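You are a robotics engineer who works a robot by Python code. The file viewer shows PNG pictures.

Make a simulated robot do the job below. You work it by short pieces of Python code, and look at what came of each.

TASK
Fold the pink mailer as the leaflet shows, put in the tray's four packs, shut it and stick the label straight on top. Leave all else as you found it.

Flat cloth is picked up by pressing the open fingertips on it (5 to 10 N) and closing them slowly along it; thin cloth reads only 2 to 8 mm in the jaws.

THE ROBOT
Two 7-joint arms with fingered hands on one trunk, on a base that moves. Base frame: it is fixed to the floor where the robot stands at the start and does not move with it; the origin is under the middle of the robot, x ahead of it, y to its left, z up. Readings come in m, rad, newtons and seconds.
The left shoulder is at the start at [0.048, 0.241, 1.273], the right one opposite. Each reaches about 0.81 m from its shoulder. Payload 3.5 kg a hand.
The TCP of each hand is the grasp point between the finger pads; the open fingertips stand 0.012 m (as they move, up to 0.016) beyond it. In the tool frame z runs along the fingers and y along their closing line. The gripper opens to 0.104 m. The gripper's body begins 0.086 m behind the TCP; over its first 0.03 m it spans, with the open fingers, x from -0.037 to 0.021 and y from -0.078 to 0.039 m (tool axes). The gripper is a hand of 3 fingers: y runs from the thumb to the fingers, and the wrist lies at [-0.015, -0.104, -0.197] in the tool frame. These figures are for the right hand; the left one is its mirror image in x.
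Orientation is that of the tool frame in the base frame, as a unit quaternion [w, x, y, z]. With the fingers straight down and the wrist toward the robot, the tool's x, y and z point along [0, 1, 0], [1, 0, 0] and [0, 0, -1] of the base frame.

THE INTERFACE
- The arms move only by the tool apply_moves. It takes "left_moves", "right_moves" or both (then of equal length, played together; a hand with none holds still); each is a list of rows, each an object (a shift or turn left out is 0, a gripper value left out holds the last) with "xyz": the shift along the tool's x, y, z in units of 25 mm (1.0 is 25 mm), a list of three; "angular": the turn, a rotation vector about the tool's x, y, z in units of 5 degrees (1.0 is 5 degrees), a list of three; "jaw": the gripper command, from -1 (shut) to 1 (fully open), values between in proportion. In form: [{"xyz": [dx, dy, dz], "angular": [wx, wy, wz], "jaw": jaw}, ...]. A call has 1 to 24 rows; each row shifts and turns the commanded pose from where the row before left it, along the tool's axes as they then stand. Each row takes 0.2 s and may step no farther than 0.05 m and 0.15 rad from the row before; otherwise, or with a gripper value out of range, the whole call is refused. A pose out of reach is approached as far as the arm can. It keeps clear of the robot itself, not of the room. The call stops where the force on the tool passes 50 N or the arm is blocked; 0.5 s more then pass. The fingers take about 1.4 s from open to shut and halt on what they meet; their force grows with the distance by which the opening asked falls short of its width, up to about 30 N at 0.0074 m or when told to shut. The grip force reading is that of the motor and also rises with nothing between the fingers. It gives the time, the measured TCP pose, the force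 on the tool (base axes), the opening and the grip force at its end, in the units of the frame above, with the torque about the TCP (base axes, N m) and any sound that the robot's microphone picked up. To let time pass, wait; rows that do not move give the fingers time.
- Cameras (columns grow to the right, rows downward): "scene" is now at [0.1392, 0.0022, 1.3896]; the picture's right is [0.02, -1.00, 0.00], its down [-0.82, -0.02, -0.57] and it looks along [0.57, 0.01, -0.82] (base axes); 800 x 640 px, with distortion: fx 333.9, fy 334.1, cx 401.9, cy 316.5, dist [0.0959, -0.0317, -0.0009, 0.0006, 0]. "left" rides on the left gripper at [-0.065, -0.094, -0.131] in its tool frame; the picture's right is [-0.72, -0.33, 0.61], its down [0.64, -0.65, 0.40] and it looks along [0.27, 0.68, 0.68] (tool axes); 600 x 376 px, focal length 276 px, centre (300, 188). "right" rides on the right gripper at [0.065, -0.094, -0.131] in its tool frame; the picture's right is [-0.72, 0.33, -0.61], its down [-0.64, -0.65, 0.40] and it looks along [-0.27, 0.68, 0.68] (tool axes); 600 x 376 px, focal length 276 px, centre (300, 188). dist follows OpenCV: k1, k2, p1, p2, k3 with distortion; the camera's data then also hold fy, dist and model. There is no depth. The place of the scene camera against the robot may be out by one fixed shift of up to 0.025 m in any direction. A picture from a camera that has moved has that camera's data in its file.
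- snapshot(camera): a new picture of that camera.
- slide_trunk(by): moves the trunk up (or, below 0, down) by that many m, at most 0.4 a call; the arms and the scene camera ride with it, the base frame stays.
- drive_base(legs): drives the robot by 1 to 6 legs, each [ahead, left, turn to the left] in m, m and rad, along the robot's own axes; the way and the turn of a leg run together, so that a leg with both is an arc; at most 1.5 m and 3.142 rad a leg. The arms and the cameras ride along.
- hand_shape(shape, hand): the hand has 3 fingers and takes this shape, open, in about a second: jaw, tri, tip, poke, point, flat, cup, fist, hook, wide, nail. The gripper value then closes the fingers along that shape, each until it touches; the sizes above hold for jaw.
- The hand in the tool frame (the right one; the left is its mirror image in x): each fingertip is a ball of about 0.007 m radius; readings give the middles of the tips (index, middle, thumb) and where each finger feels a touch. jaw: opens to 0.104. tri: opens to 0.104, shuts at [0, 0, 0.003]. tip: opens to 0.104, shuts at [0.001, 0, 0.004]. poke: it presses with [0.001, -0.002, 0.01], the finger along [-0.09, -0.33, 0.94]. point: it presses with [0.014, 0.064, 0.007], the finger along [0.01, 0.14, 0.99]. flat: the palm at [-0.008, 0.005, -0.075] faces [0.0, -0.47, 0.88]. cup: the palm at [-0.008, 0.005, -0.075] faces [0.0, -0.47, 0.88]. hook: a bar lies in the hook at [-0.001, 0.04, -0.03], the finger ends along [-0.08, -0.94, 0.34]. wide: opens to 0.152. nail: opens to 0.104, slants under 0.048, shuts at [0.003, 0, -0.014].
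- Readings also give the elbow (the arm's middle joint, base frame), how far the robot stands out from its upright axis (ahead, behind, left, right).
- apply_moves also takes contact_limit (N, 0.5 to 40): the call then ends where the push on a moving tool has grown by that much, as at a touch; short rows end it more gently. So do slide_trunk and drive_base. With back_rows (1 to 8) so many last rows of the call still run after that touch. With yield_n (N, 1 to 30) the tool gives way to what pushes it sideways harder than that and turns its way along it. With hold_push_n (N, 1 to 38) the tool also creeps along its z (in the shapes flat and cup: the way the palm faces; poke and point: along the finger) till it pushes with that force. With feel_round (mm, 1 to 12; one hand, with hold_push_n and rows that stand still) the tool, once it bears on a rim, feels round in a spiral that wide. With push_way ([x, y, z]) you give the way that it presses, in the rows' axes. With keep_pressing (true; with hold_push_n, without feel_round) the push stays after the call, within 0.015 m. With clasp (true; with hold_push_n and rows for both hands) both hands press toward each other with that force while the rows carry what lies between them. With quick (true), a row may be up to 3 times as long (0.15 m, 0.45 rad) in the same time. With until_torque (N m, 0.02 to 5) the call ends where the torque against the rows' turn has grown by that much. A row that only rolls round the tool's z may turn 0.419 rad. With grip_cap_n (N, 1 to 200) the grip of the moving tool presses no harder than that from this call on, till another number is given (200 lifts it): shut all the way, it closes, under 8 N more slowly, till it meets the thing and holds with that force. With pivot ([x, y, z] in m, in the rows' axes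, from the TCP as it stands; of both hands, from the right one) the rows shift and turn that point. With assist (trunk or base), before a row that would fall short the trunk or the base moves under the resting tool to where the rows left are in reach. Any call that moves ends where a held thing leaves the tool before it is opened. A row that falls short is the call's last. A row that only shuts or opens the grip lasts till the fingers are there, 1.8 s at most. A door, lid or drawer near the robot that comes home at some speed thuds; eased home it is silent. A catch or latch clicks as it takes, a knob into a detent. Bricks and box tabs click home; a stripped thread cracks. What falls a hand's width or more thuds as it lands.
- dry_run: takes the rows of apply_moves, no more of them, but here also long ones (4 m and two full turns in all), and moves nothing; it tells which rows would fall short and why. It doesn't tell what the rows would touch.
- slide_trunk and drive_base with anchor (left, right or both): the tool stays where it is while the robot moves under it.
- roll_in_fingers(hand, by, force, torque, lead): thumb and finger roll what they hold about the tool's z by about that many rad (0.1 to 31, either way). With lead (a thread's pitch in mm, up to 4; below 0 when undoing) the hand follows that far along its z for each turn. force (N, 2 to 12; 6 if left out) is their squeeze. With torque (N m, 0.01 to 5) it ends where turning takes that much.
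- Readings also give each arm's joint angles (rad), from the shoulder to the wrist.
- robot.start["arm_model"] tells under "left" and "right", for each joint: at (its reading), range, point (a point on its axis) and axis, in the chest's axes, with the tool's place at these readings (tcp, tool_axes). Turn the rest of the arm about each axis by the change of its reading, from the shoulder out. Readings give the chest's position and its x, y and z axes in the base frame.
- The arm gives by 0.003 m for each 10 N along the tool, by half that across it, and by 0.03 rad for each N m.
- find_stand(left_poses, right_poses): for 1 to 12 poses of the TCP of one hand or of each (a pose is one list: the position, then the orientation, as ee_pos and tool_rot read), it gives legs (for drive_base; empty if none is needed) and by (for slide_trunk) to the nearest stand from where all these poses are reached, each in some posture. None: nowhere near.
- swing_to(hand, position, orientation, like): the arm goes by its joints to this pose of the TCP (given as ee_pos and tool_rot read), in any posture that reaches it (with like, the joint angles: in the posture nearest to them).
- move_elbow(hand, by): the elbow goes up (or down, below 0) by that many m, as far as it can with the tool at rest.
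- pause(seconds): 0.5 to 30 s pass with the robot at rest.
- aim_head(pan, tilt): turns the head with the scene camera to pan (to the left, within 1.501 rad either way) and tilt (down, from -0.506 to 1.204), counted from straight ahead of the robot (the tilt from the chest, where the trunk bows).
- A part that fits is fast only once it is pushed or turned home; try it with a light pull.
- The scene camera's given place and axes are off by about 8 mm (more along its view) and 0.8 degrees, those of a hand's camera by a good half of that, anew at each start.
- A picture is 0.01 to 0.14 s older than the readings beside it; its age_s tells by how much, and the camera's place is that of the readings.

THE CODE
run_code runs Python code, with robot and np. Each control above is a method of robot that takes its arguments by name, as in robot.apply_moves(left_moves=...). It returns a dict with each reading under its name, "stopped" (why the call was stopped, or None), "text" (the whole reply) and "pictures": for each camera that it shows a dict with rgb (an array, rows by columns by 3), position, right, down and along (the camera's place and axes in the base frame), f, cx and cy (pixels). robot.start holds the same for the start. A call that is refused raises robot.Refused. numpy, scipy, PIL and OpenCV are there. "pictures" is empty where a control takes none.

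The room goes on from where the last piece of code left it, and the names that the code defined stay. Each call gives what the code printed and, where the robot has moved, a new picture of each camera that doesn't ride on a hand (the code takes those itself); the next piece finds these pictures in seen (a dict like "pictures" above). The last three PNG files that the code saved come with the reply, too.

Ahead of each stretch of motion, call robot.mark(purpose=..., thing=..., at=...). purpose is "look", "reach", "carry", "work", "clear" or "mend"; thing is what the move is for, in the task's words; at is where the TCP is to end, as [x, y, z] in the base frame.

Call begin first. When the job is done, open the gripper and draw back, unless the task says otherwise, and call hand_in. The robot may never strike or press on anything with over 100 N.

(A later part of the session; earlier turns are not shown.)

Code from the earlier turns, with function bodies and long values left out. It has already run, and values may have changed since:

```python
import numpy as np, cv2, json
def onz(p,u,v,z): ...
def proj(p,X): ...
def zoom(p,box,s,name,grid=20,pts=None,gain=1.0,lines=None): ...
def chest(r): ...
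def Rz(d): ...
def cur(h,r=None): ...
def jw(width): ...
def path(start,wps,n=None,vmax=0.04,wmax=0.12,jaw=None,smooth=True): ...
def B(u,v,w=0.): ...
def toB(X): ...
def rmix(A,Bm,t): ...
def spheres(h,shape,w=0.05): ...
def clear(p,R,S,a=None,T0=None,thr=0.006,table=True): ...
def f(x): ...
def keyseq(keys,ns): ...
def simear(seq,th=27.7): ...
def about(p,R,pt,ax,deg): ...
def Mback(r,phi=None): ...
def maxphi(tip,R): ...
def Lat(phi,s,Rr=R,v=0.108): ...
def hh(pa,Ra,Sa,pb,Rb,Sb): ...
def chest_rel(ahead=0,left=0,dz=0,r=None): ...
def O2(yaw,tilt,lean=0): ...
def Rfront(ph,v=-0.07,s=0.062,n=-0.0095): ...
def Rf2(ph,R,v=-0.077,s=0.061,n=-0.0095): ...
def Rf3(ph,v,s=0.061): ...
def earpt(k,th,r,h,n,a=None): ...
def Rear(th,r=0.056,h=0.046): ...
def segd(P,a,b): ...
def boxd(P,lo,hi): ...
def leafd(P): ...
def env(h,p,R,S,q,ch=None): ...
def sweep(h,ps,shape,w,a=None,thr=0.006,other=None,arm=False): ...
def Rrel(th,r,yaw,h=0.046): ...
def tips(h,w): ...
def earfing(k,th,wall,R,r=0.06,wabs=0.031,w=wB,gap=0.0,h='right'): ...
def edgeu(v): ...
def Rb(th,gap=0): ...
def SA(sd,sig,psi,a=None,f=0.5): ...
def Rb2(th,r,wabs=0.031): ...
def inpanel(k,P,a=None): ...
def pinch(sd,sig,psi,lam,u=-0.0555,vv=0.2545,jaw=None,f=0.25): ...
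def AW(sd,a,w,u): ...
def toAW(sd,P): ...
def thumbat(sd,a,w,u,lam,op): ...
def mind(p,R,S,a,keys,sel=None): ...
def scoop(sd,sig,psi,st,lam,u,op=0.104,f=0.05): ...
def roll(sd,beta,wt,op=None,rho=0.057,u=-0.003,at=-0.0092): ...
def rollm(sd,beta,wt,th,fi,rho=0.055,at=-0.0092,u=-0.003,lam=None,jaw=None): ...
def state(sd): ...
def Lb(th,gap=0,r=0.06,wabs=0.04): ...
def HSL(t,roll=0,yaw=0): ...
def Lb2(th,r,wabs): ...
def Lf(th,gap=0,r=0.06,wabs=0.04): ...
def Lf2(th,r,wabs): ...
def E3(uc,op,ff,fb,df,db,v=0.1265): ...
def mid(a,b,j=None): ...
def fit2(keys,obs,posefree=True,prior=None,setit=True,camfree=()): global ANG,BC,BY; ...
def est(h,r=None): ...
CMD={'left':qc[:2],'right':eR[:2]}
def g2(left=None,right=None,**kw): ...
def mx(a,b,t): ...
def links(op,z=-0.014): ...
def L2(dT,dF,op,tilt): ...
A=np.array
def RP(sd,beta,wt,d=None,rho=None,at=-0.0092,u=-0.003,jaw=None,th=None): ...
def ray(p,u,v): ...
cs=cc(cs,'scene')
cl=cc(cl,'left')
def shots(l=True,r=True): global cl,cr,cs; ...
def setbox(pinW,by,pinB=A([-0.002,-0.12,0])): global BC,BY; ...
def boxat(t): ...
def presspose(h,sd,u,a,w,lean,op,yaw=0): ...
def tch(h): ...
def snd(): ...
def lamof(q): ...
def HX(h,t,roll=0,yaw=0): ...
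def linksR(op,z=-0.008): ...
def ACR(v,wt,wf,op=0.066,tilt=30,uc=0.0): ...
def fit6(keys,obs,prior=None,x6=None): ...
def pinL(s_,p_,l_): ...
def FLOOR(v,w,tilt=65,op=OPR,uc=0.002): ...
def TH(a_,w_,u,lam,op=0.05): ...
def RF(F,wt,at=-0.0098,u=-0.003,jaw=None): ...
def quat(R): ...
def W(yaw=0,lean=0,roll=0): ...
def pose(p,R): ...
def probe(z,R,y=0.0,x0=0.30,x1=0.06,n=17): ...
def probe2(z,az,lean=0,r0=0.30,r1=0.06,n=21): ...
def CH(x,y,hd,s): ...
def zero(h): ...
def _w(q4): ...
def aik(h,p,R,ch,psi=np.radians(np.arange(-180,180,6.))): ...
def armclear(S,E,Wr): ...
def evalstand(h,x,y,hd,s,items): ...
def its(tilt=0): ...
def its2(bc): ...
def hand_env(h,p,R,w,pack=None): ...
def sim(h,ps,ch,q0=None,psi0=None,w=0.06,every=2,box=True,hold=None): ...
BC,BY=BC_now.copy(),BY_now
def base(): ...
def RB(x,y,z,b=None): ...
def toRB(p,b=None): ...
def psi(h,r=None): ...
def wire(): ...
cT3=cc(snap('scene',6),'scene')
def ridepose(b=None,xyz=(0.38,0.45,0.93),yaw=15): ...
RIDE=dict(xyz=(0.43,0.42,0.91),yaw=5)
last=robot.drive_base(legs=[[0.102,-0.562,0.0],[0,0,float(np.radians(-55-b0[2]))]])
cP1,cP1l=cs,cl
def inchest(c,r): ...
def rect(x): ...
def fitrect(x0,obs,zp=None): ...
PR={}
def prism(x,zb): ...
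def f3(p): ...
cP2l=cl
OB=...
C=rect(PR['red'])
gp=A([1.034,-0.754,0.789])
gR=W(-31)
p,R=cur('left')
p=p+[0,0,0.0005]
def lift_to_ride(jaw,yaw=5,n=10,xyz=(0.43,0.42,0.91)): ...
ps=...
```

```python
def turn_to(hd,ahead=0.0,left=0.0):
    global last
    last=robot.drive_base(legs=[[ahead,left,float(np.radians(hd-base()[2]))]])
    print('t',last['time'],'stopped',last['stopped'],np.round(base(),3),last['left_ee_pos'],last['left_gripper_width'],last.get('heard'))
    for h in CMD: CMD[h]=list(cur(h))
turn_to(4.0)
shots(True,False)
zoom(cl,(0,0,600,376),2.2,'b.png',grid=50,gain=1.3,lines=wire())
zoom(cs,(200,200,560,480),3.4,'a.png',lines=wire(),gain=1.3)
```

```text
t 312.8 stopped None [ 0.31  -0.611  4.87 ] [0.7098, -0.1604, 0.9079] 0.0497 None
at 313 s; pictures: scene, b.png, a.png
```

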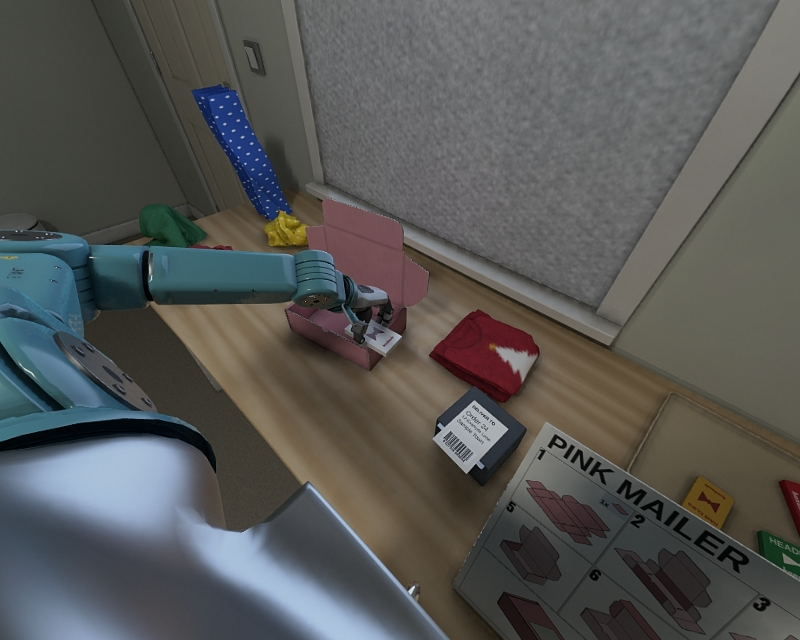

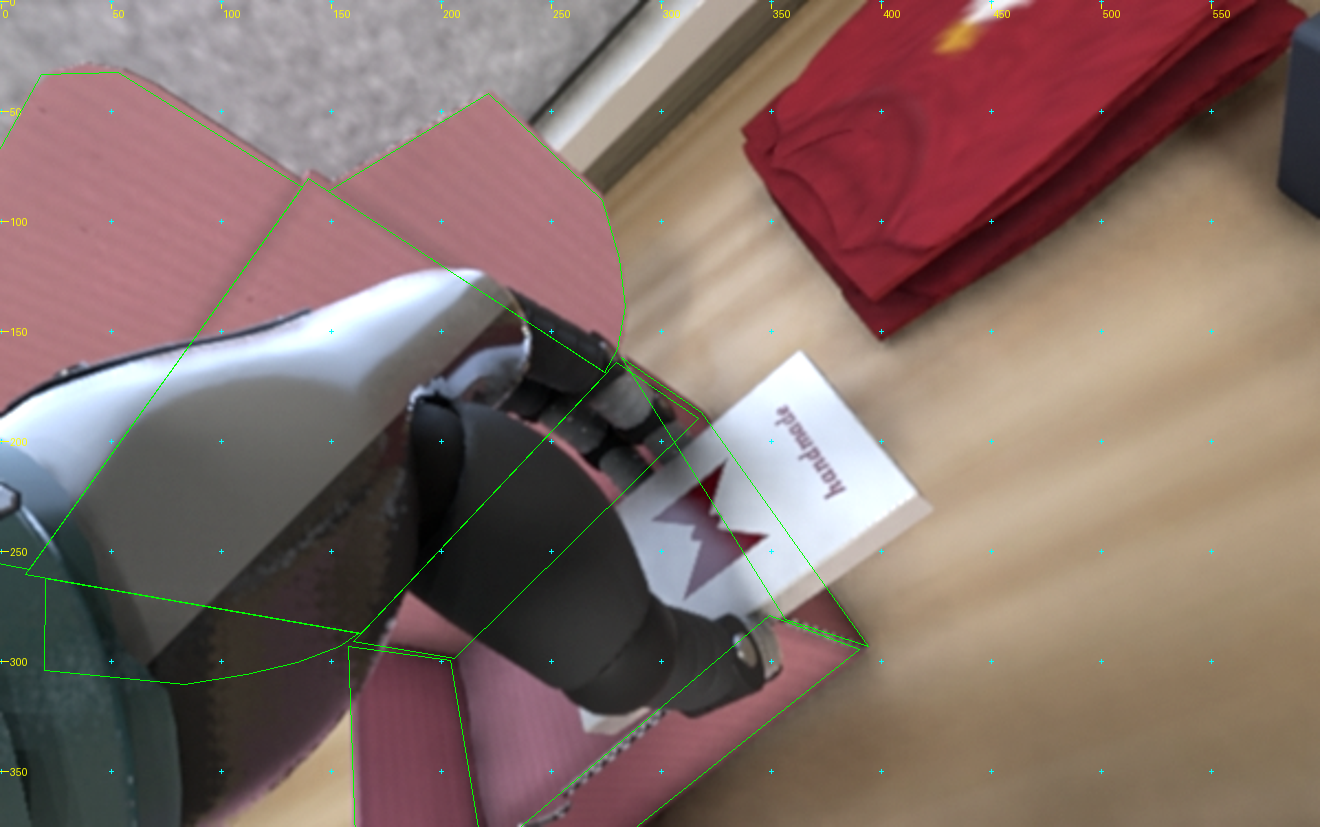

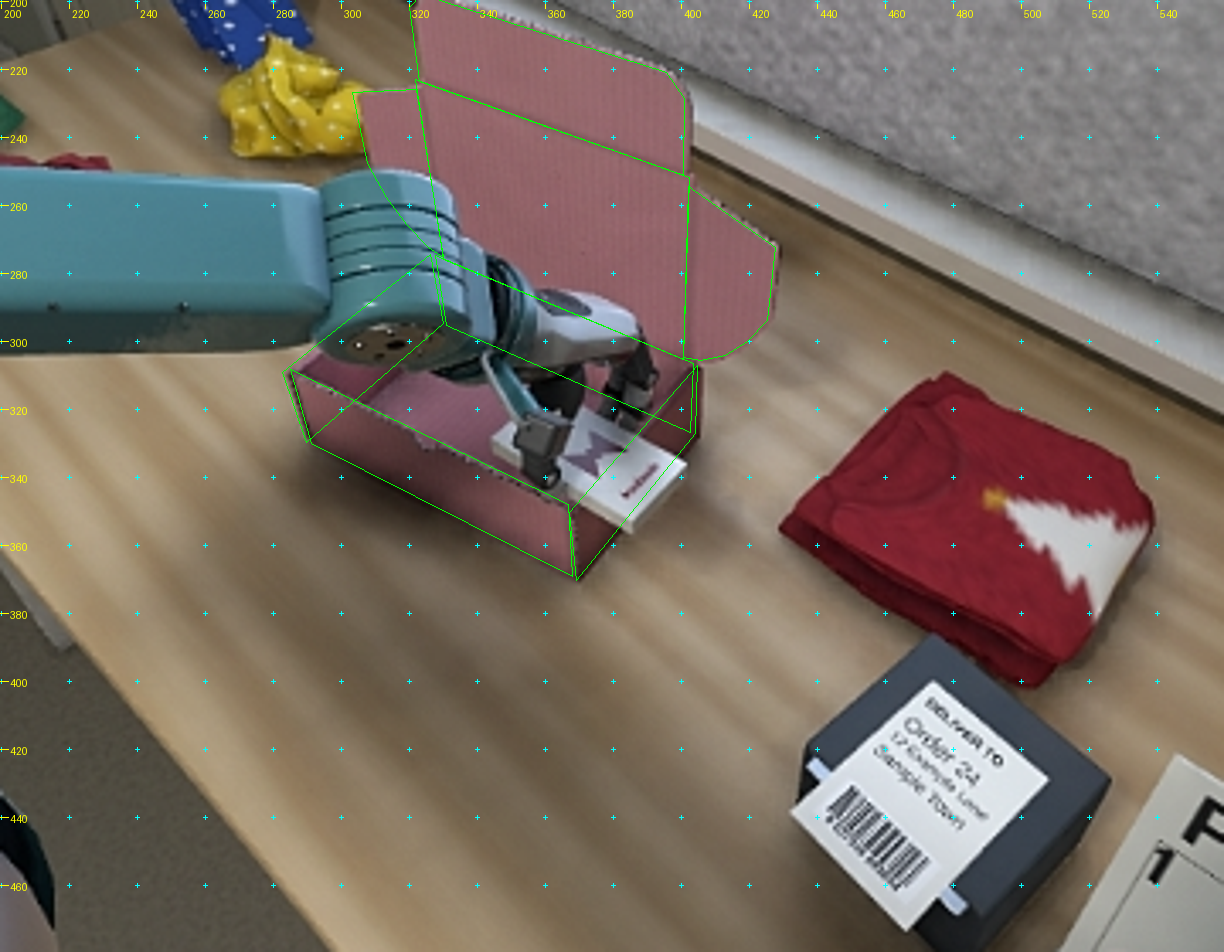

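```python
cB1=cs
def place_path(u,v,w,yaw,jaw,n=12):
    p,R=CMD['left']; Rg=W(BY+yaw)
    return path([p,R],[[B(u-0.003,v-0.05,0.118),rmix(R,Rg,0.9)],[B(u,v-0.008,0.095),Rg],[B(u,v,0.065),Rg],[B(u,v,w),Rg]],n=n,jaw=jaw)
def leave_path(jo,jn,yaw=5,n=9,xyz=(0.43,0.42,0.91)):
    p,R=CMD['left']; rp=ridepose(xyz=xyz,yaw=yaw); q=toB(p)
    ps=[[p,R,jo],[p,R,jo]]+path([p,R],[[B(q[0],q[1]-0.003,0.075),R],[B(q[0]-0.003,q[1]-0.03,0.11),rmix(R,rp[1],0.2)],rp],n=n,jaw=jo)
    for x in ps[-3:]: x[2]=jn
    return ps
ps=place_path(0.0,0.025,0.016,0,jw(0.04))
sim('left',ps,chest(last),q0=last['left_joint angles'],every=2,w=0.07)
g2(left=ps)
shots(True,False); zoom(cl,(0,0,600,376),2.2,'b.png',grid=50,gain=1.3)
```

```text
0 [ 0.71 -0.15  0.91] d0.38 psi90 [ 0.21  1.33 -0.53  1.91  0.72 -0.79  0.81] j0.05 el [ 0.35 -0.08  1.19] arm327  
2 [ 0.73 -0.11  0.9 ] d0.42 psi90 [ 0.28  1.32 -0.56  1.74  0.86 -0.72  0.66] j0.09 el [ 0.36 -0.08  1.19] arm365  
4 [ 0.74 -0.06  0.9 ] d0.45 psi87 [ 0.35  1.27 -0.56  1.55  1.   -0.69  0.45] j0.11 el [ 0.37 -0.08  1.18] arm370  
6 [ 0.74 -0.02  0.89] d0.49 psi85 [ 0.41  1.22 -0.58  1.35  1.15 -0.65  0.22] j0.11 el [ 0.38 -0.09  1.17] arm370  
8 [0.74 0.01 0.85] d0.52 psi84 [ 0.43  1.15 -0.59  1.16  1.27 -0.59 -0.  ] j0.09 el [ 0.39 -0.1   1.15] arm370  lid:i6+[30]
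10 [0.74 0.01 0.81] d0.54 psi81 [ 0.46  1.03 -0.61  0.97  1.34 -0.52 -0.18] j0.10 el [ 0.4  -0.11  1.12] arm367  floor:i0+[15] front:t6+[27] back:i6+[28]
11 [0.74 0.01 0.8 ] d0.55 psi79 [ 0.47  0.99 -0.6   0.92  1.36 -0.51 -0.23] j0.06 el [ 0.41 -0.12  1.12] arm365  floor:i0+[4] front:t6+[26] back:i6+[28]
t 315.6 stopped: None
left [0.7372 0.008  0.7955] [-0.001, 0.613, 0.79, -0.001] F [0.4, -0.7, -0.8] M [0.0, -0.01, -0.01] w 0.0497 gf 9.8 q [0.464, 0.983, -0.585, 0.915, 1.347, -0.522, -0.236]
  * left_touch [[-0.0061, 0.0262, 0.0041], [0.011, 0.0268, 0.0033], [0.0009, -0.0287, 0.0031]]
  * left joints allow a turn about the tool's z of [0.0, 0.0]
at 316 s; pictures: scene, b.png
```

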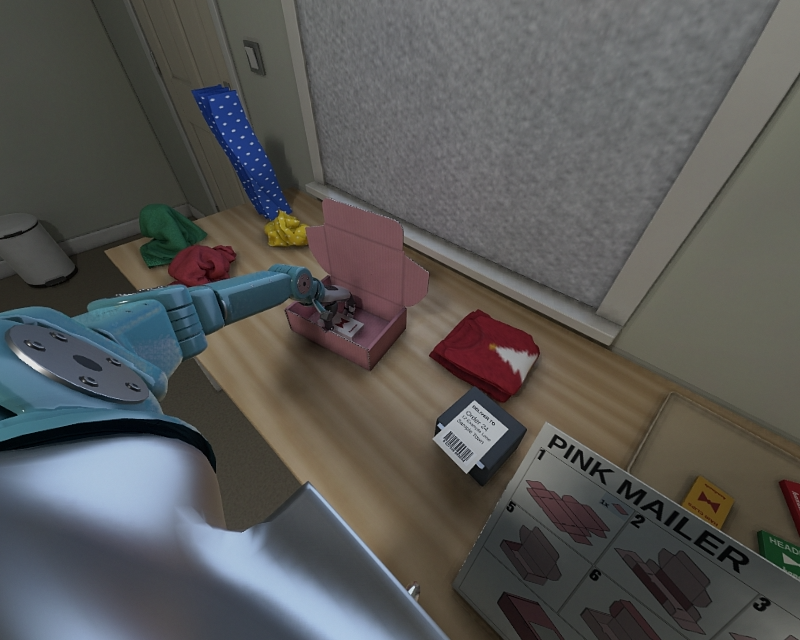

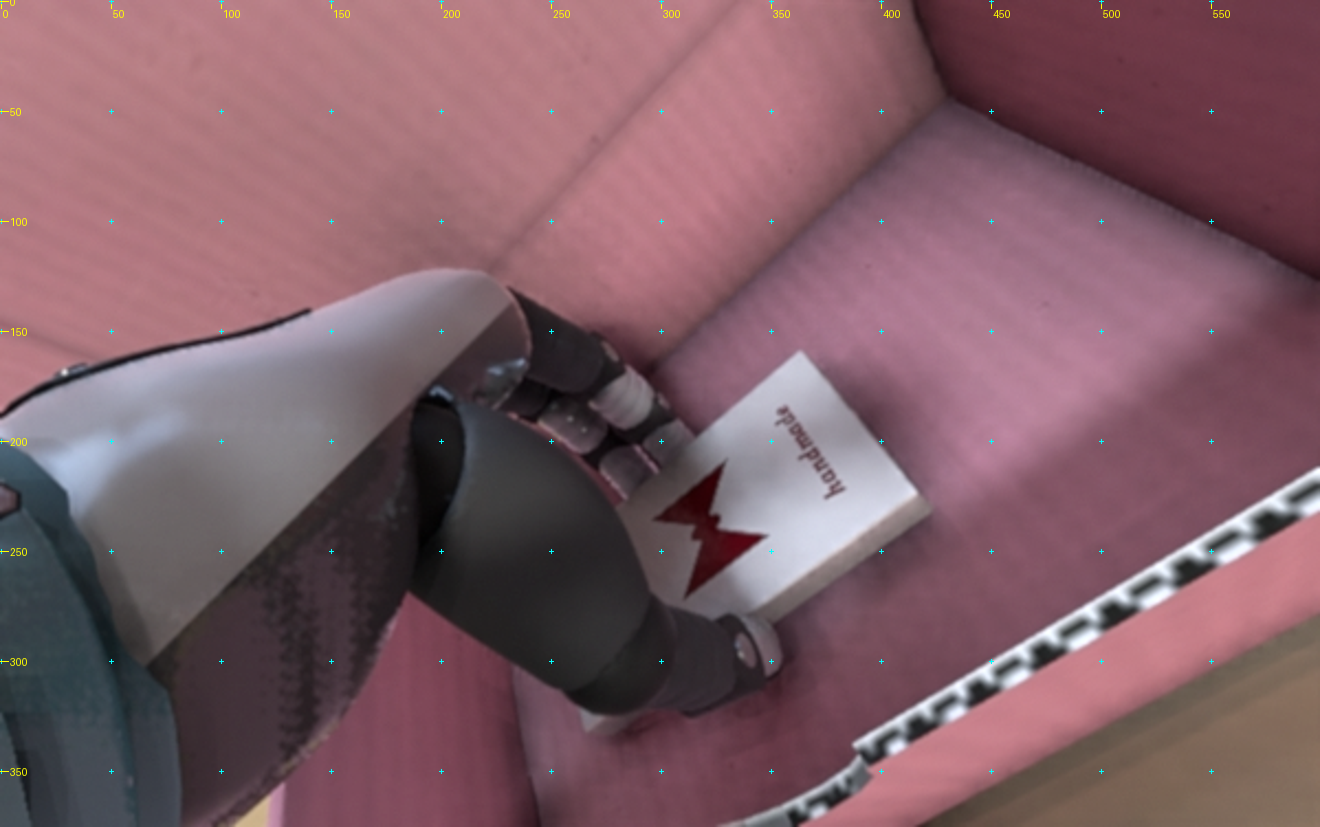

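```python
PG={'red':(A([1.019,-0.869,0.797]),-64.3),'yellow':(A([0.915,-0.747,0.797]),-94.7),'green':(A([0.912,-0.861,0.797]),-74.1)}
lv=leave_path(jw(0.074),jw(0.078))
q=sim('left',lv,chest(last),q0=last['left_joint angles'],every=4)
for nm,hd in(('red',-60),('red',-66),('red',-72),('yellow',-55),('green',-60)):
    b=(*base()[:2],hd); gp,yw=PG[nm]; print(nm,hd)
    rp=ridepose(b,**RIDE)
    ps=[rp]+path(rp[:2],[[gp+(rp[0]-gp)*A([0.2,0.2,0.65]),rmix(rp[1],W(yw),0.85)],[gp+[0,0,0.028],W(yw)],[gp,W(yw)]],n=8,jaw=jw(0.08))
    sim('left',ps,CH(*b,0.0),q0=q,every=4,box=False)
```

```text
0 [0.74 0.01 0.8 ] d0.55 psi78 [ 0.46  0.98 -0.57  0.92  1.34 -0.52 -0.24] j0.02 el [ 0.41 -0.12  1.11] arm365  floor:i0+[4] front:t3+[25] back:i6+[24]
4 [ 0.74 -0.01  0.87] d0.50 psi84 [ 0.4   1.18 -0.56  1.25  1.21 -0.62  0.09] j0.13 el [ 0.38 -0.09  1.16] arm370  front:t0+[25] lid:m6+[28]
8 [ 0.72 -0.11  0.9 ] d0.41 psi92 [ 0.18  1.34 -0.49  1.8   0.83 -0.71  0.7 ] j0.14 el [ 0.35 -0.08  1.19] arm361  
10 [ 0.7  -0.16  0.91] d0.37 psi92 [ 0.13  1.35 -0.47  1.96  0.7  -0.79  0.86] j0.05 el [ 0.35 -0.08  1.2 ] arm325  
red -60
0 [ 0.89 -0.77  0.91] d0.37 psi90 [ 0.15  1.33 -0.48  1.96  0.7  -0.8   0.84] j0.02 el [ 0.81 -0.41  1.19] arm111 leaf50 
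4 [ 0.97 -0.84  0.88] d0.49 psi72 [ 0.55  1.01 -0.6   1.37  1.01 -0.78  0.14] j0.20 el [ 0.81 -0.49  1.13] arm76  
8 [ 1.02 -0.87  0.8 ] d0.58 psi54 [ 0.84  0.63 -0.57  0.51  1.28 -0.65 -0.64] j0.14 el [ 0.78 -0.62  1.11] arm43  
red -66
0 [ 0.87 -0.83  0.91] d0.37 psi90 [ 0.15  1.33 -0.48  1.96  0.7  -0.8   0.84] j0.02 el [ 0.83 -0.47  1.19] arm97 leaf31 
4 [ 0.97 -0.86  0.88] d0.48 psi79 [ 0.41  1.14 -0.55  1.43  1.05 -0.71  0.21] j0.19 el [ 0.82 -0.51  1.15] arm93  
8 [ 1.02 -0.87  0.8 ] d0.56 psi65 [ 0.63  0.82 -0.54  0.75  1.32 -0.62 -0.48] j0.09 el [ 0.8  -0.59  1.1 ] arm50  
red -72
0 [ 0.84 -0.89  0.91] d0.37 psi90 [ 0.15  1.33 -0.48  1.96  0.7  -0.8   0.84] j0.02 el [ 0.84 -0.52  1.19] arm78 leaf7 
4 [ 0.95 -0.88  0.88] d0.46 psi92 [ 0.23  1.29 -0.52  1.51  1.08 -0.58  0.35] j0.19 el [ 0.84 -0.53  1.18] arm117  
8 [ 1.02 -0.87  0.8 ] d0.55 psi78 [ 0.43  0.99 -0.53  0.89  1.44 -0.54 -0.38] j0.08 el [ 0.81 -0.59  1.12] arm65  
yellow -55
0 [ 0.9  -0.72  0.91] d0.37 psi90 [ 0.15  1.33 -0.48  1.96  0.7  -0.8   0.84] j0.02 el [ 0.79 -0.37  1.19] arm118 leaf62 
4 [ 0.91 -0.74  0.88] d0.43 psi88 [ 0.3   1.26 -0.59  1.7   1.26 -0.62 -0.07] j0.31 el [ 0.79 -0.39  1.17] arm124  
8 [ 0.92 -0.75  0.8 ] d0.51 psi75 [ 0.4   0.95 -0.58  1.22  1.62 -0.77 -0.99] j0.08 el [ 0.78 -0.44  1.1 ] arm58  
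green -60
0 [ 0.89 -0.77  0.91] d0.37 psi90 [ 0.15  1.33 -0.48  1.96  0.7  -0.8   0.84] j0.02 el [ 0.81 -0.41  1.19] arm111 leaf50 
4 [ 0.91 -0.84  0.87] d0.44 psi77 [ 0.45  1.07 -0.63  1.61  0.96 -0.76  0.22] j0.18 el [ 0.8  -0.47  1.13] arm79  
8 [ 0.91 -0.86  0.8 ] d0.50 psi72 [ 0.53  0.87 -0.72  1.25  1.07 -0.62 -0.12] j0.04 el [ 0.79 -0.52  1.09] arm44
at 316 s; pictures: none, as the robot has not moved
```

```python
lv=leave_path(jw(0.074),jw(0.078),yaw=-6,xyz=(0.42,0.435,0.91))
robot.mark(purpose='clear',thing='white pack',at=f3(lv[-1][0]))
g2(left=[lv[0]]+lv)
shots(True,False); zoom(cl,(0,0,600,376),2.2,'b.png',grid=50,gain=1.3); zoom(cs,(240,180,480,400),5,'a.png',gain=1.3)
loc=toRB(cur('left')[0]); Rl=Rz(-base()[2])@cur('left')[1]; Sx=spheres('left','jaw',0.078)
for hd in (0,-8,-16,-24,-40,-65):
    b=(*base()[:2],hd); p=RB(*loc,b=b); print(hd,p.round(2),clear(p,Rz(hd)@Rl,Sx,thr=0.05,table=False),{k:round(float(v),3) for k,v in hand_env('left',p,Rz(hd)@Rl,0.078)[0].items()})
```

```text
t 319.6 stopped: None
left [ 0.6922 -0.1441  0.9103] [0.0, 0.713, 0.701, 0.002] F [-0.6, -0.2, 0.3] M [0.03, 0.0, -0.01] w 0.0773 gf 0.0 q [0.126, 1.475, -0.543, 1.909, 0.915, -0.552, 0.59]
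  * left joints allow a turn about the tool's z of [0.0, -2.618]
0 [ 0.73 -0.18  0.91] sR:t0_[50] t1R:t0_[49] {'leaf': 0.261, 'disp': 0.176}
-8 [ 0.79 -0.24  0.91]  {'leaf': 0.208, 'disp': 0.118}
-16 [ 0.83 -0.31  0.91]  {'leaf': 0.156, 'disp': 0.08}
-24 [ 0.87 -0.39  0.91]  {'leaf': 0.111, 'disp': 0.058}
-40 [ 0.91 -0.55  0.91]  {'leaf': 0.084, 'disp': 0.098}
-65 [ 0.88 -0.81  0.91]  {'leaf': 0.056, 'disp': 0.285}
at 320 s; pictures: scene, b.png, a.png
```

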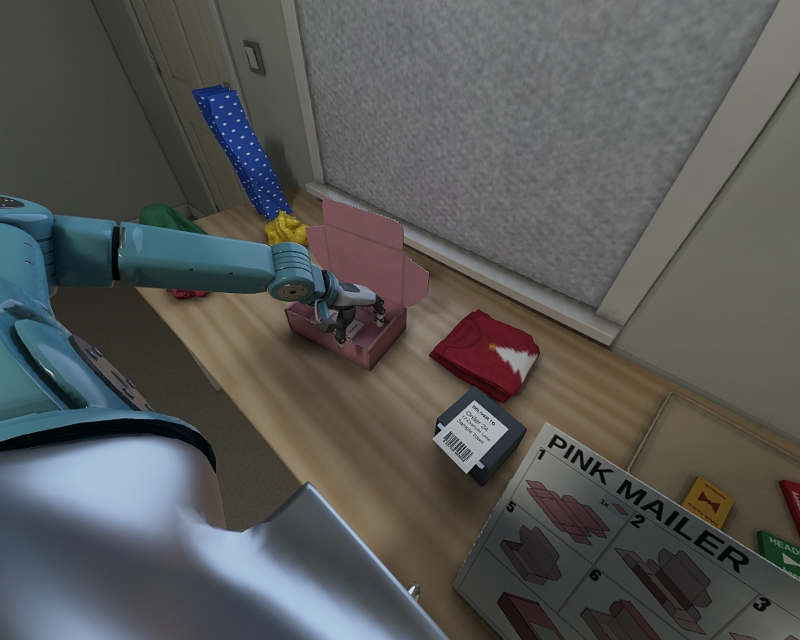

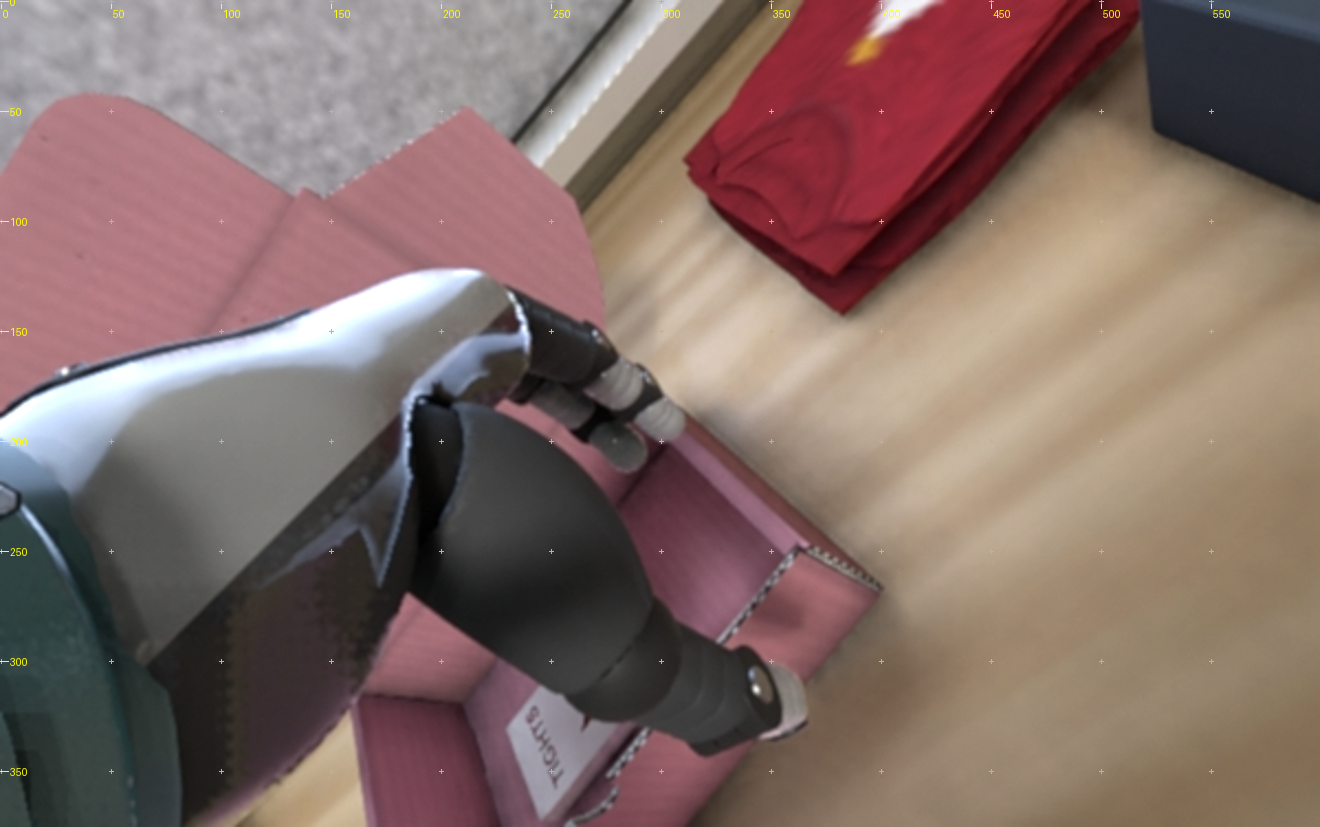

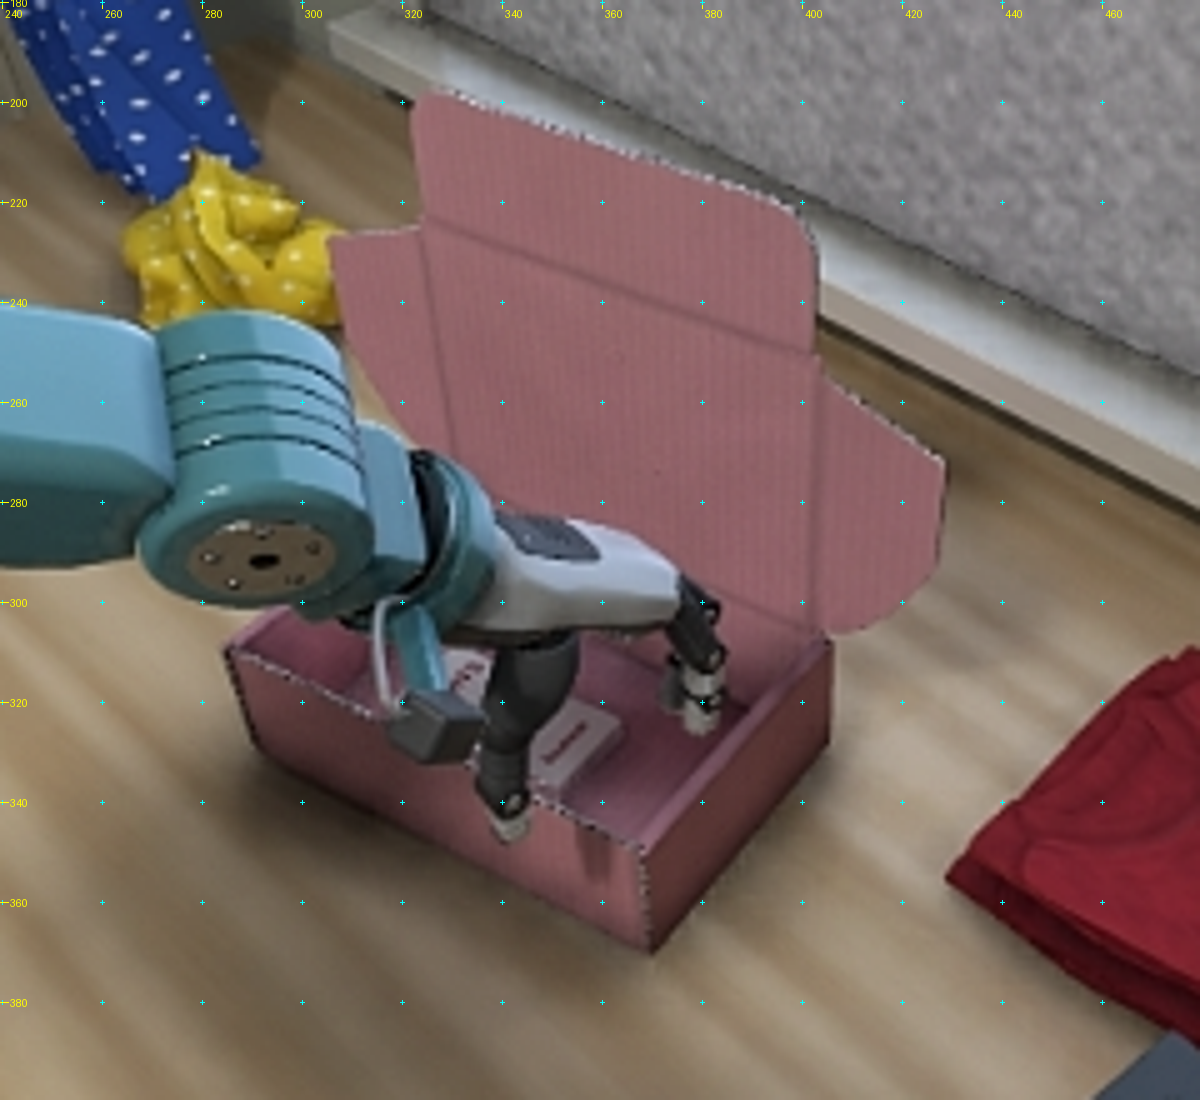

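```python
gp,yw=PG['red']
robot.mark(purpose='reach',thing='red pack',at=f3(gp))
turn_to(-65)
shots(True,False); cP3l=cl
def reach_path(gp,yw,jaw,n=8,h=0.028):
    p,R=CMD['left']
    return path([p,R],[[gp+(p-gp)*A([0.2,0.2,0.65]),rmix(R,W(yw),0.85)],[gp+[0,0,h],W(yw)]],n=n,jaw=jaw)
ps=reach_path(gp,yw,jw(0.078))
q=sim('left',ps+[[gp,W(yw),None]],chest(last),q0=last['left_joint angles'],every=2,box=False)
r=g2(left=ps+[[gp,W(yw),None]],dry=True)
if 'every row' in r['text'] and not last['stopped']:
    g2(left=ps); print(psi('left'),last['left_elbow'])
shots(True,False); cP4l=cl
zoom(cl,(150,60,550,376),3,'b.png',grid=20,gain=1.4)
```

```text
t 323.1 stopped None [  0.31   -0.616 -66.979] [0.8788, -0.8258, 0.9101] 0.0774 None
0 [ 0.89 -0.83  0.91] d0.40 psi99 [ 0.2   1.44 -0.59  1.85  0.96 -0.56  0.52] j0.07 el [ 0.84 -0.47  1.22] arm134 leaf67 
2 [ 0.94 -0.84  0.89] d0.44 psi90 [ 0.28  1.3  -0.56  1.62  1.1  -0.62  0.27] j0.12 el [ 0.83 -0.49  1.18] arm118  
4 [ 0.98 -0.86  0.87] d0.49 psi81 [ 0.41  1.15 -0.56  1.35  1.19 -0.67  0.04] j0.14 el [ 0.83 -0.52  1.15] arm97  
6 [ 1.01 -0.87  0.84] d0.53 psi75 [ 0.54  1.   -0.6   1.05  1.28 -0.64 -0.2 ] j0.16 el [ 0.82 -0.56  1.13] arm75  
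8 [ 1.02 -0.87  0.8 ] d0.56 psi70 [ 0.6   0.88 -0.6   0.82  1.36 -0.59 -0.42] j0.14 el [ 0.8  -0.59  1.11] arm56  
every row is in reach
left fingertips at the last pose, as now bent (base frame): [[1.032, -0.911, 0.793], [1.048, -0.904, 0.793], [0.998, -0.825, 0.794]]
t 325.1 stopped: None
left [ 1.0175 -0.8684  0.8238] [0.003, 0.975, 0.222, -0.002] F [-0.3, 0.6, 0.7] M [0.0, -0.02, 0.01] w 0.0774 gf 0.0 q [0.559, 0.953, -0.583, 0.962, 1.309, -0.627, -0.286]
  * left joints allow a turn about the tool's z of [0.0, 0.0]
(74, 0.541) [0.8135, -0.5716, 1.1179]
at 325 s; pictures: scene, b.png
```

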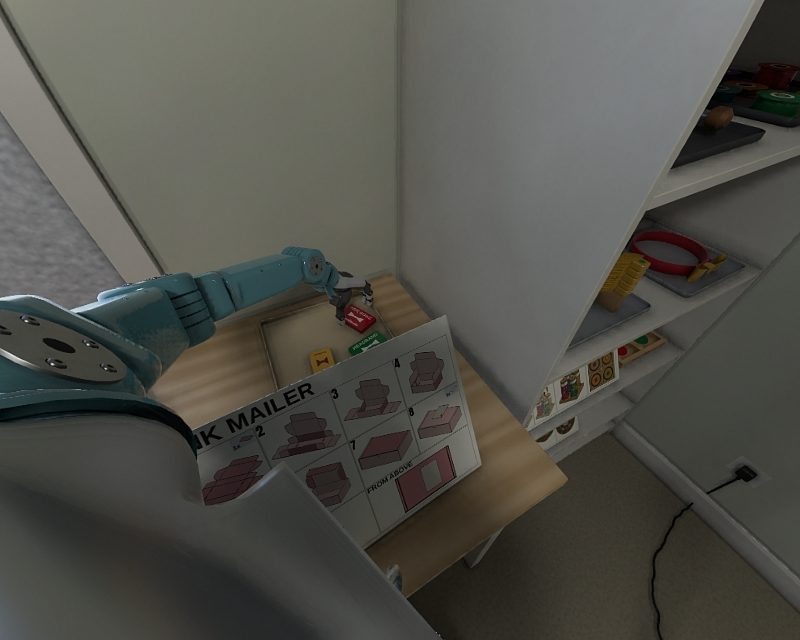

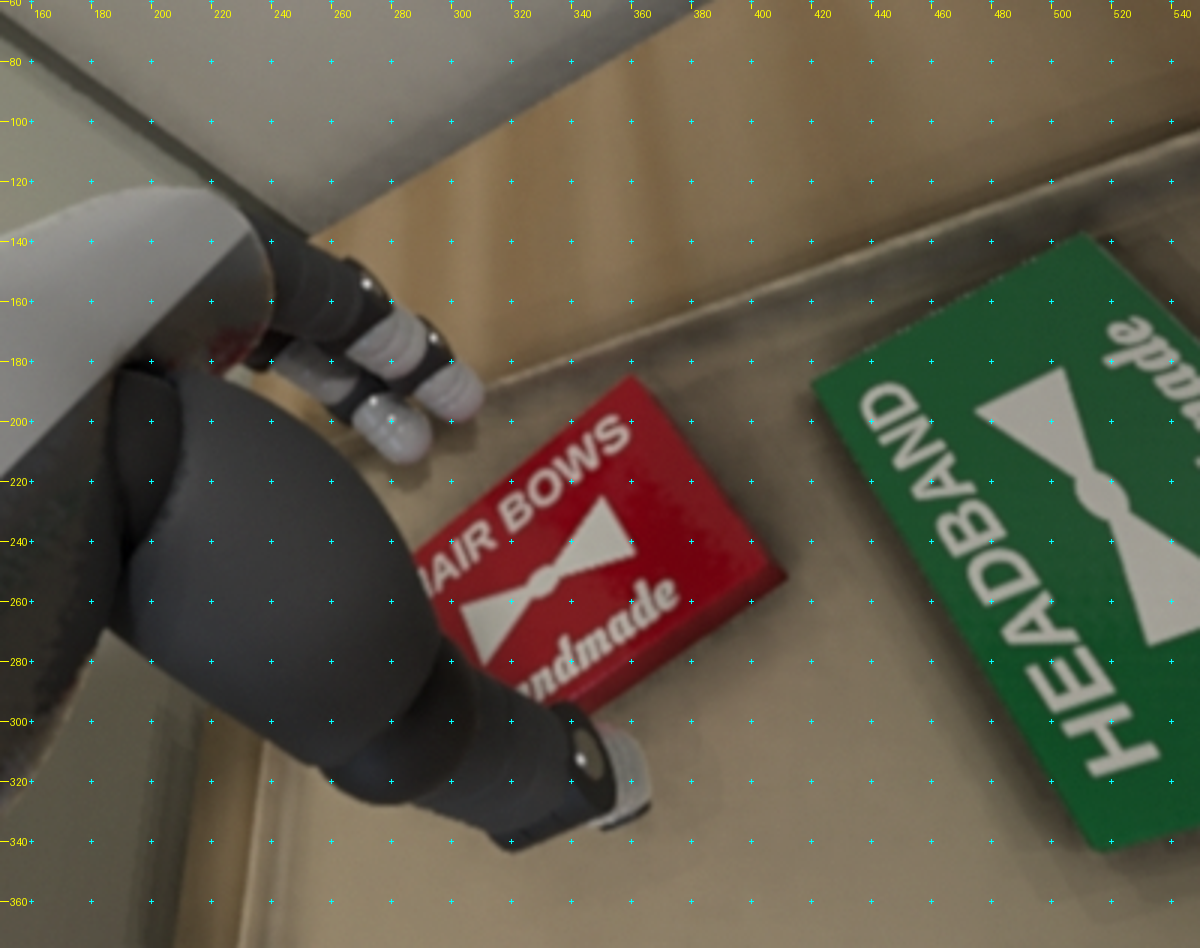

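```python
p,R=cur('left')
for nm,px,z in(('FR',(360,184.5),0.798),('NR',(405.5,242.5),0.798),('bow',(331,253),0.798),('NRb',(412.5,251.5),0.7848),('rim',(318,187),0.795),('rim',(548,103),0.795),('rimfoot',(400,176),0.785),('gFR',(419.5,187),0.798),('gNR',(510.5,136.5),0.798),('gFL',(515,344),0.798),('gbow',(517,224),0.798)):
    X=onz(cl,*px,z); print(nm,X.round(4),(R.T@(X-p)).round(4))
# white at hover for comparison
print([(onz(cP2l,*px,0.797)).round(4) for px in((378,170.5),(427.5,231),(340,244))])
```

```text
FR [ 0.9936 -0.916   0.798 ] [-0.042   0.0324  0.0262]
NR [ 0.9689 -0.8679  0.798 ] [-0.0434 -0.0216  0.0259]
bow [ 1.0204 -0.8701  0.798 ] [0.0021 0.0026 0.0258]
NRb [ 0.9695 -0.8658  0.7848] [-0.0419 -0.0234  0.0391]
rim [ 1.0321 -0.9281  0.795 ] [-0.0125  0.06    0.0292]
rim [ 0.8818 -0.9304  0.795 ] [-0.149  -0.003   0.0296]
rimfoot [ 0.9682 -0.9205  0.785 ] [-0.0668  0.0254  0.0393]
gFR [ 0.9545 -0.9009  0.798 ] [-0.0707  0.0019  0.0262]
gNR [ 0.9029 -0.9156  0.798 ] [-0.1236 -0.0072  0.0264]
gFL [ 0.9312 -0.816   0.798 ] [-0.055  -0.0847  0.0257]
gbow [ 0.9149 -0.867   0.798 ] [-0.0918 -0.0458  0.0261]
[array([ 1.0296, -0.8154,  0.797 ]), array([ 0.9826, -0.787 ,  0.797 ]), array([ 1.0318, -0.7576,  0.797 ])]
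at 325 s; pictures: none, as the robot has not moved
```

```python
def grab(name,off,wopen,wpack,ridekw,zt=0.7945):
    p,R=cur('left'); gp=p+R@A([off[0],off[1],0]); gp[2]=zt; R=CMD['left'][1]
    ps=path(CMD['left'],[[gp+[0,0,0.018],R],[gp,R]],n=4,smooth=False,jaw=jw(wopen))
    g2(left=ps,contact_limit=2.5)
    z=last['left_ee_pos'][2]
    if z>0.7995: print('stopped high'); return False
    p=cur('left')[0]+[0,0,0.0003]; CMD['left']=[cur('left')[0],R]
    g2(left=[[p,R,jw(wpack-0.016)]],grip_cap_n=10)
    if not(wpack-0.01<last['left_gripper_width']<wpack+0.006 and last['left_finger_force']>6): print('grip odd'); return False
    ps=lift_to_ride(jw(wpack-0.016),**ridekw); sim('left',ps,chest(last),q0=last['left_joint angles'],every=3,box=False)
    robot.mark(purpose='carry',thing=name+' pack',at=f3(B(0,0.025,0.03)))
    g2(left=ps); return True
ok=grab('red',(0.001,0.004),0.070,0.054,dict(yaw=-3,xyz=(0.42,0.435,0.91),n=10))
shots(True,False); cP5l=cl
zoom(cl,(150,60,550,376),3,'b.png',grid=20,gain=1.4)
```

```text
t 326.9 stopped: None
left [ 1.0205 -0.8715  0.7959] [0.004, 0.975, 0.224, -0.002] F [-0.2, 0.0, 0.7] M [-0.04, -0.03, 0.02] w 0.0699 gf 0.1 q [0.595, 0.857, -0.571, 0.794, 1.358, -0.592, -0.442]
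  * left_touch [None, [0.0088, 0.043, 0.0118], [-0.0038, -0.0481, 0.0111]]
  * left joints allow a turn about the tool's z of [0.0, 0.0]
t 327.7 stopped: None
left [ 1.021  -0.871   0.7963] [0.002, 0.975, 0.222, -0.002] F [-0.3, -0.2, -0.2] M [0.01, -0.01, 0.02] w 0.0566 gf 9.8 q [0.599, 0.859, -0.571, 0.792, 1.358, -0.595, -0.443]
  * left_touch [[-0.0061, 0.0291, 0.0042], [0.0092, 0.0315, 0.0082], [-0.002, -0.0332, 0.0063]]
  * left joints allow a turn about the tool's z of [0.0, 0.0]
0 [ 1.02 -0.87  0.81] d0.55 psi70 [ 0.6   0.9  -0.59  0.85  1.34 -0.61 -0.38] j0.07 el [ 0.81 -0.59  1.11] arm60  
3 [ 0.99 -0.86  0.87] d0.50 psi79 [ 0.46  1.11 -0.58  1.29  1.19 -0.67  0.01] j0.15 el [ 0.83 -0.53  1.14] arm92  
6 [ 0.93 -0.85  0.9 ] d0.43 psi88 [ 0.26  1.29 -0.52  1.66  1.04 -0.66  0.35] j0.11 el [ 0.83 -0.49  1.18] arm117  
9 [ 0.87 -0.83  0.91] d0.38 psi96 [ 0.1   1.41 -0.47  1.92  0.86 -0.64  0.64] j0.06 el [ 0.84 -0.47  1.21] arm117 leaf48 
t 330.2 stopped: None
left [ 0.8749 -0.8311  0.9082] [0.001, 0.985, 0.174, -0.002] F [-0.4, -0.3, -0.4] M [-0.01, -0.01, 0.01] w 0.0513 gf 10.2 q [0.11, 1.422, -0.492, 1.911, 0.864, -0.621, 0.641]
  * left_touch [[-0.0057, 0.0277, 0.0044], [0.0114, 0.0278, 0.0042], [-0.0004, -0.0296, 0.003]]
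  * left joints allow a turn about the tool's z of [0.175, -2.618]
at 330 s; pictures: scene, b.png
```

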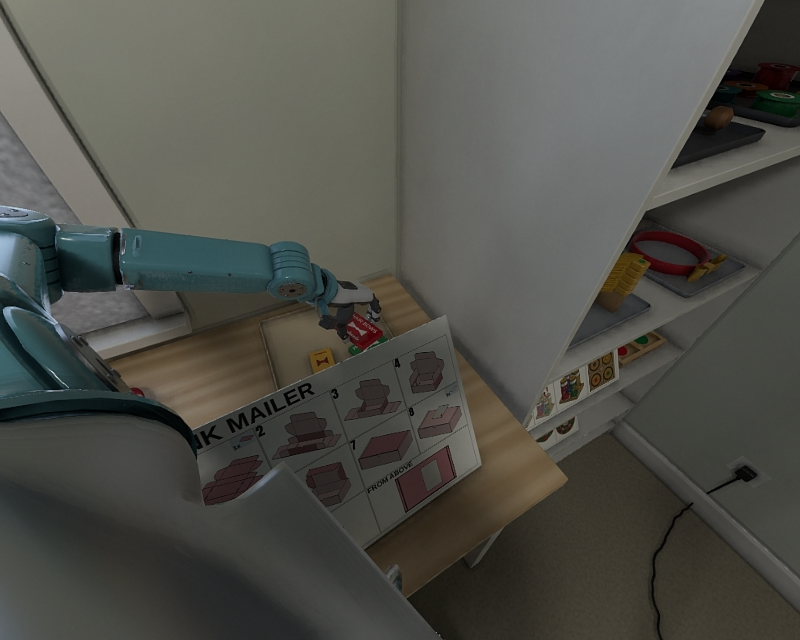

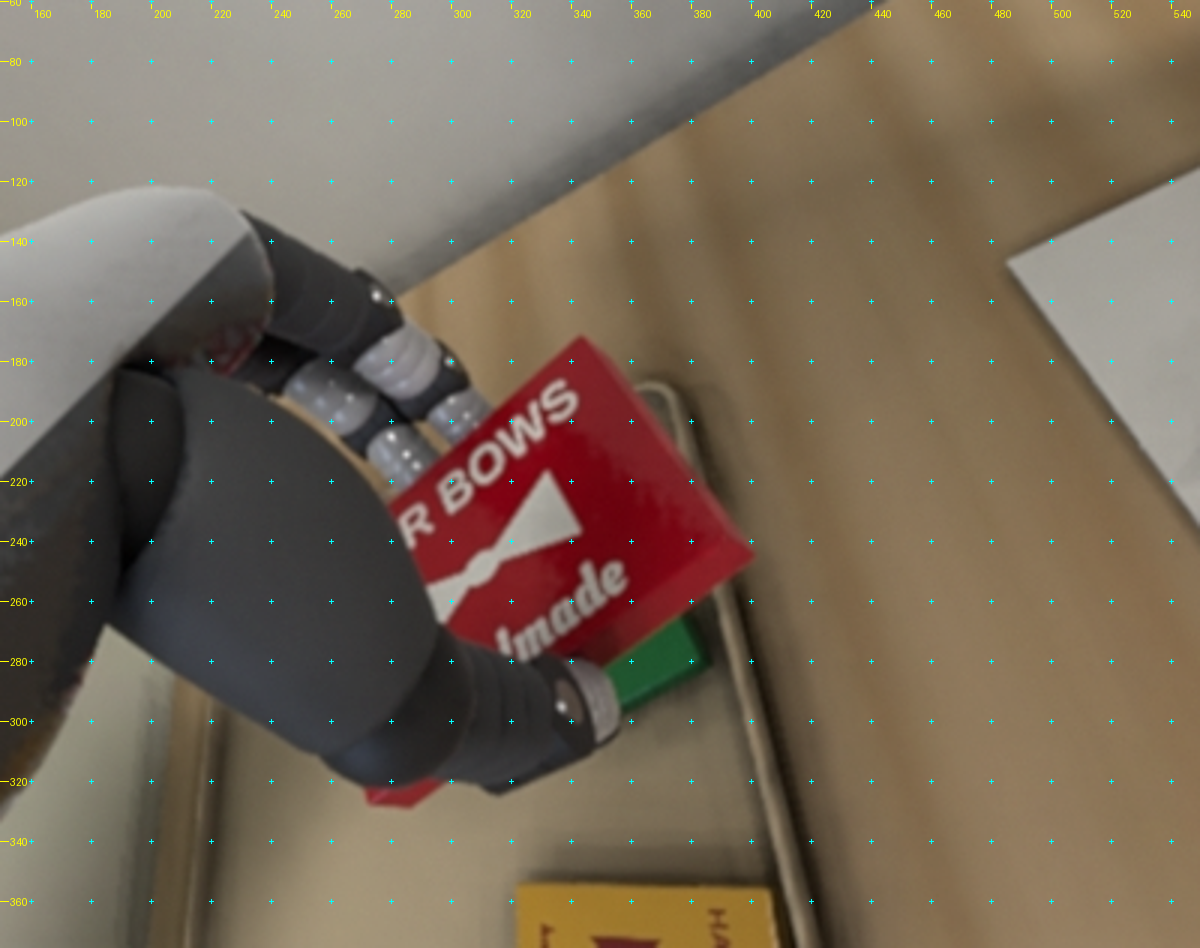

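```python
turn_to(3.0)
ps=place_path(0.0,0.023,0.0295,0,jw(0.038),n=11)
sim('left',ps,chest(last),q0=last['left_joint angles'],every=5,w=0.07)
if not last['stopped'] and last['left_gripper_width']>0.045: g2(left=ps)
shots(True,False); zoom(cl,(0,0,600,376),2.2,'b.png',grid=50,gain=1.3)
```

```text
t 333.6 stopped None [ 0.312 -0.613  2.636] [0.7144, -0.1628, 0.9085] 0.0519 None
0 [ 0.72 -0.15  0.91] d0.39 psi96 [ 0.1   1.4  -0.47  1.88  0.88 -0.63  0.61] j0.04 el [ 0.36 -0.07  1.21] arm342  
5 [ 0.75 -0.04  0.89] d0.47 psi90 [ 0.28  1.3  -0.52  1.45  1.12 -0.62  0.33] j0.10 el [ 0.38 -0.08  1.19] arm364  
10 [0.74 0.01 0.81] d0.53 psi84 [ 0.36  1.07 -0.55  1.02  1.34 -0.5  -0.13] j0.05 el [ 0.41 -0.11  1.13] arm362  floor:i0+[17] front:t6+[28] back:i6+[29] lid:i6+[30]
t 336.9 stopped: None
left [0.7365 0.0065 0.808 ] [0.001, 0.613, 0.79, -0.001] F [-0.3, -0.4, 0.7] M [-0.03, 0.05, 0.0] w 0.0519 gf 9.6 q [0.346, 1.066, -0.518, 1.019, 1.344, -0.51, -0.154]
  * left_touch [[-0.0058, 0.0296, 0.0041], [0.0108, 0.028, 0.0029], [-0.0011, -0.0285, 0.0028]]
  * left joints allow a turn about the tool's z of [0.0, 0.0]
at 337 s; pictures: scene, b.png
```

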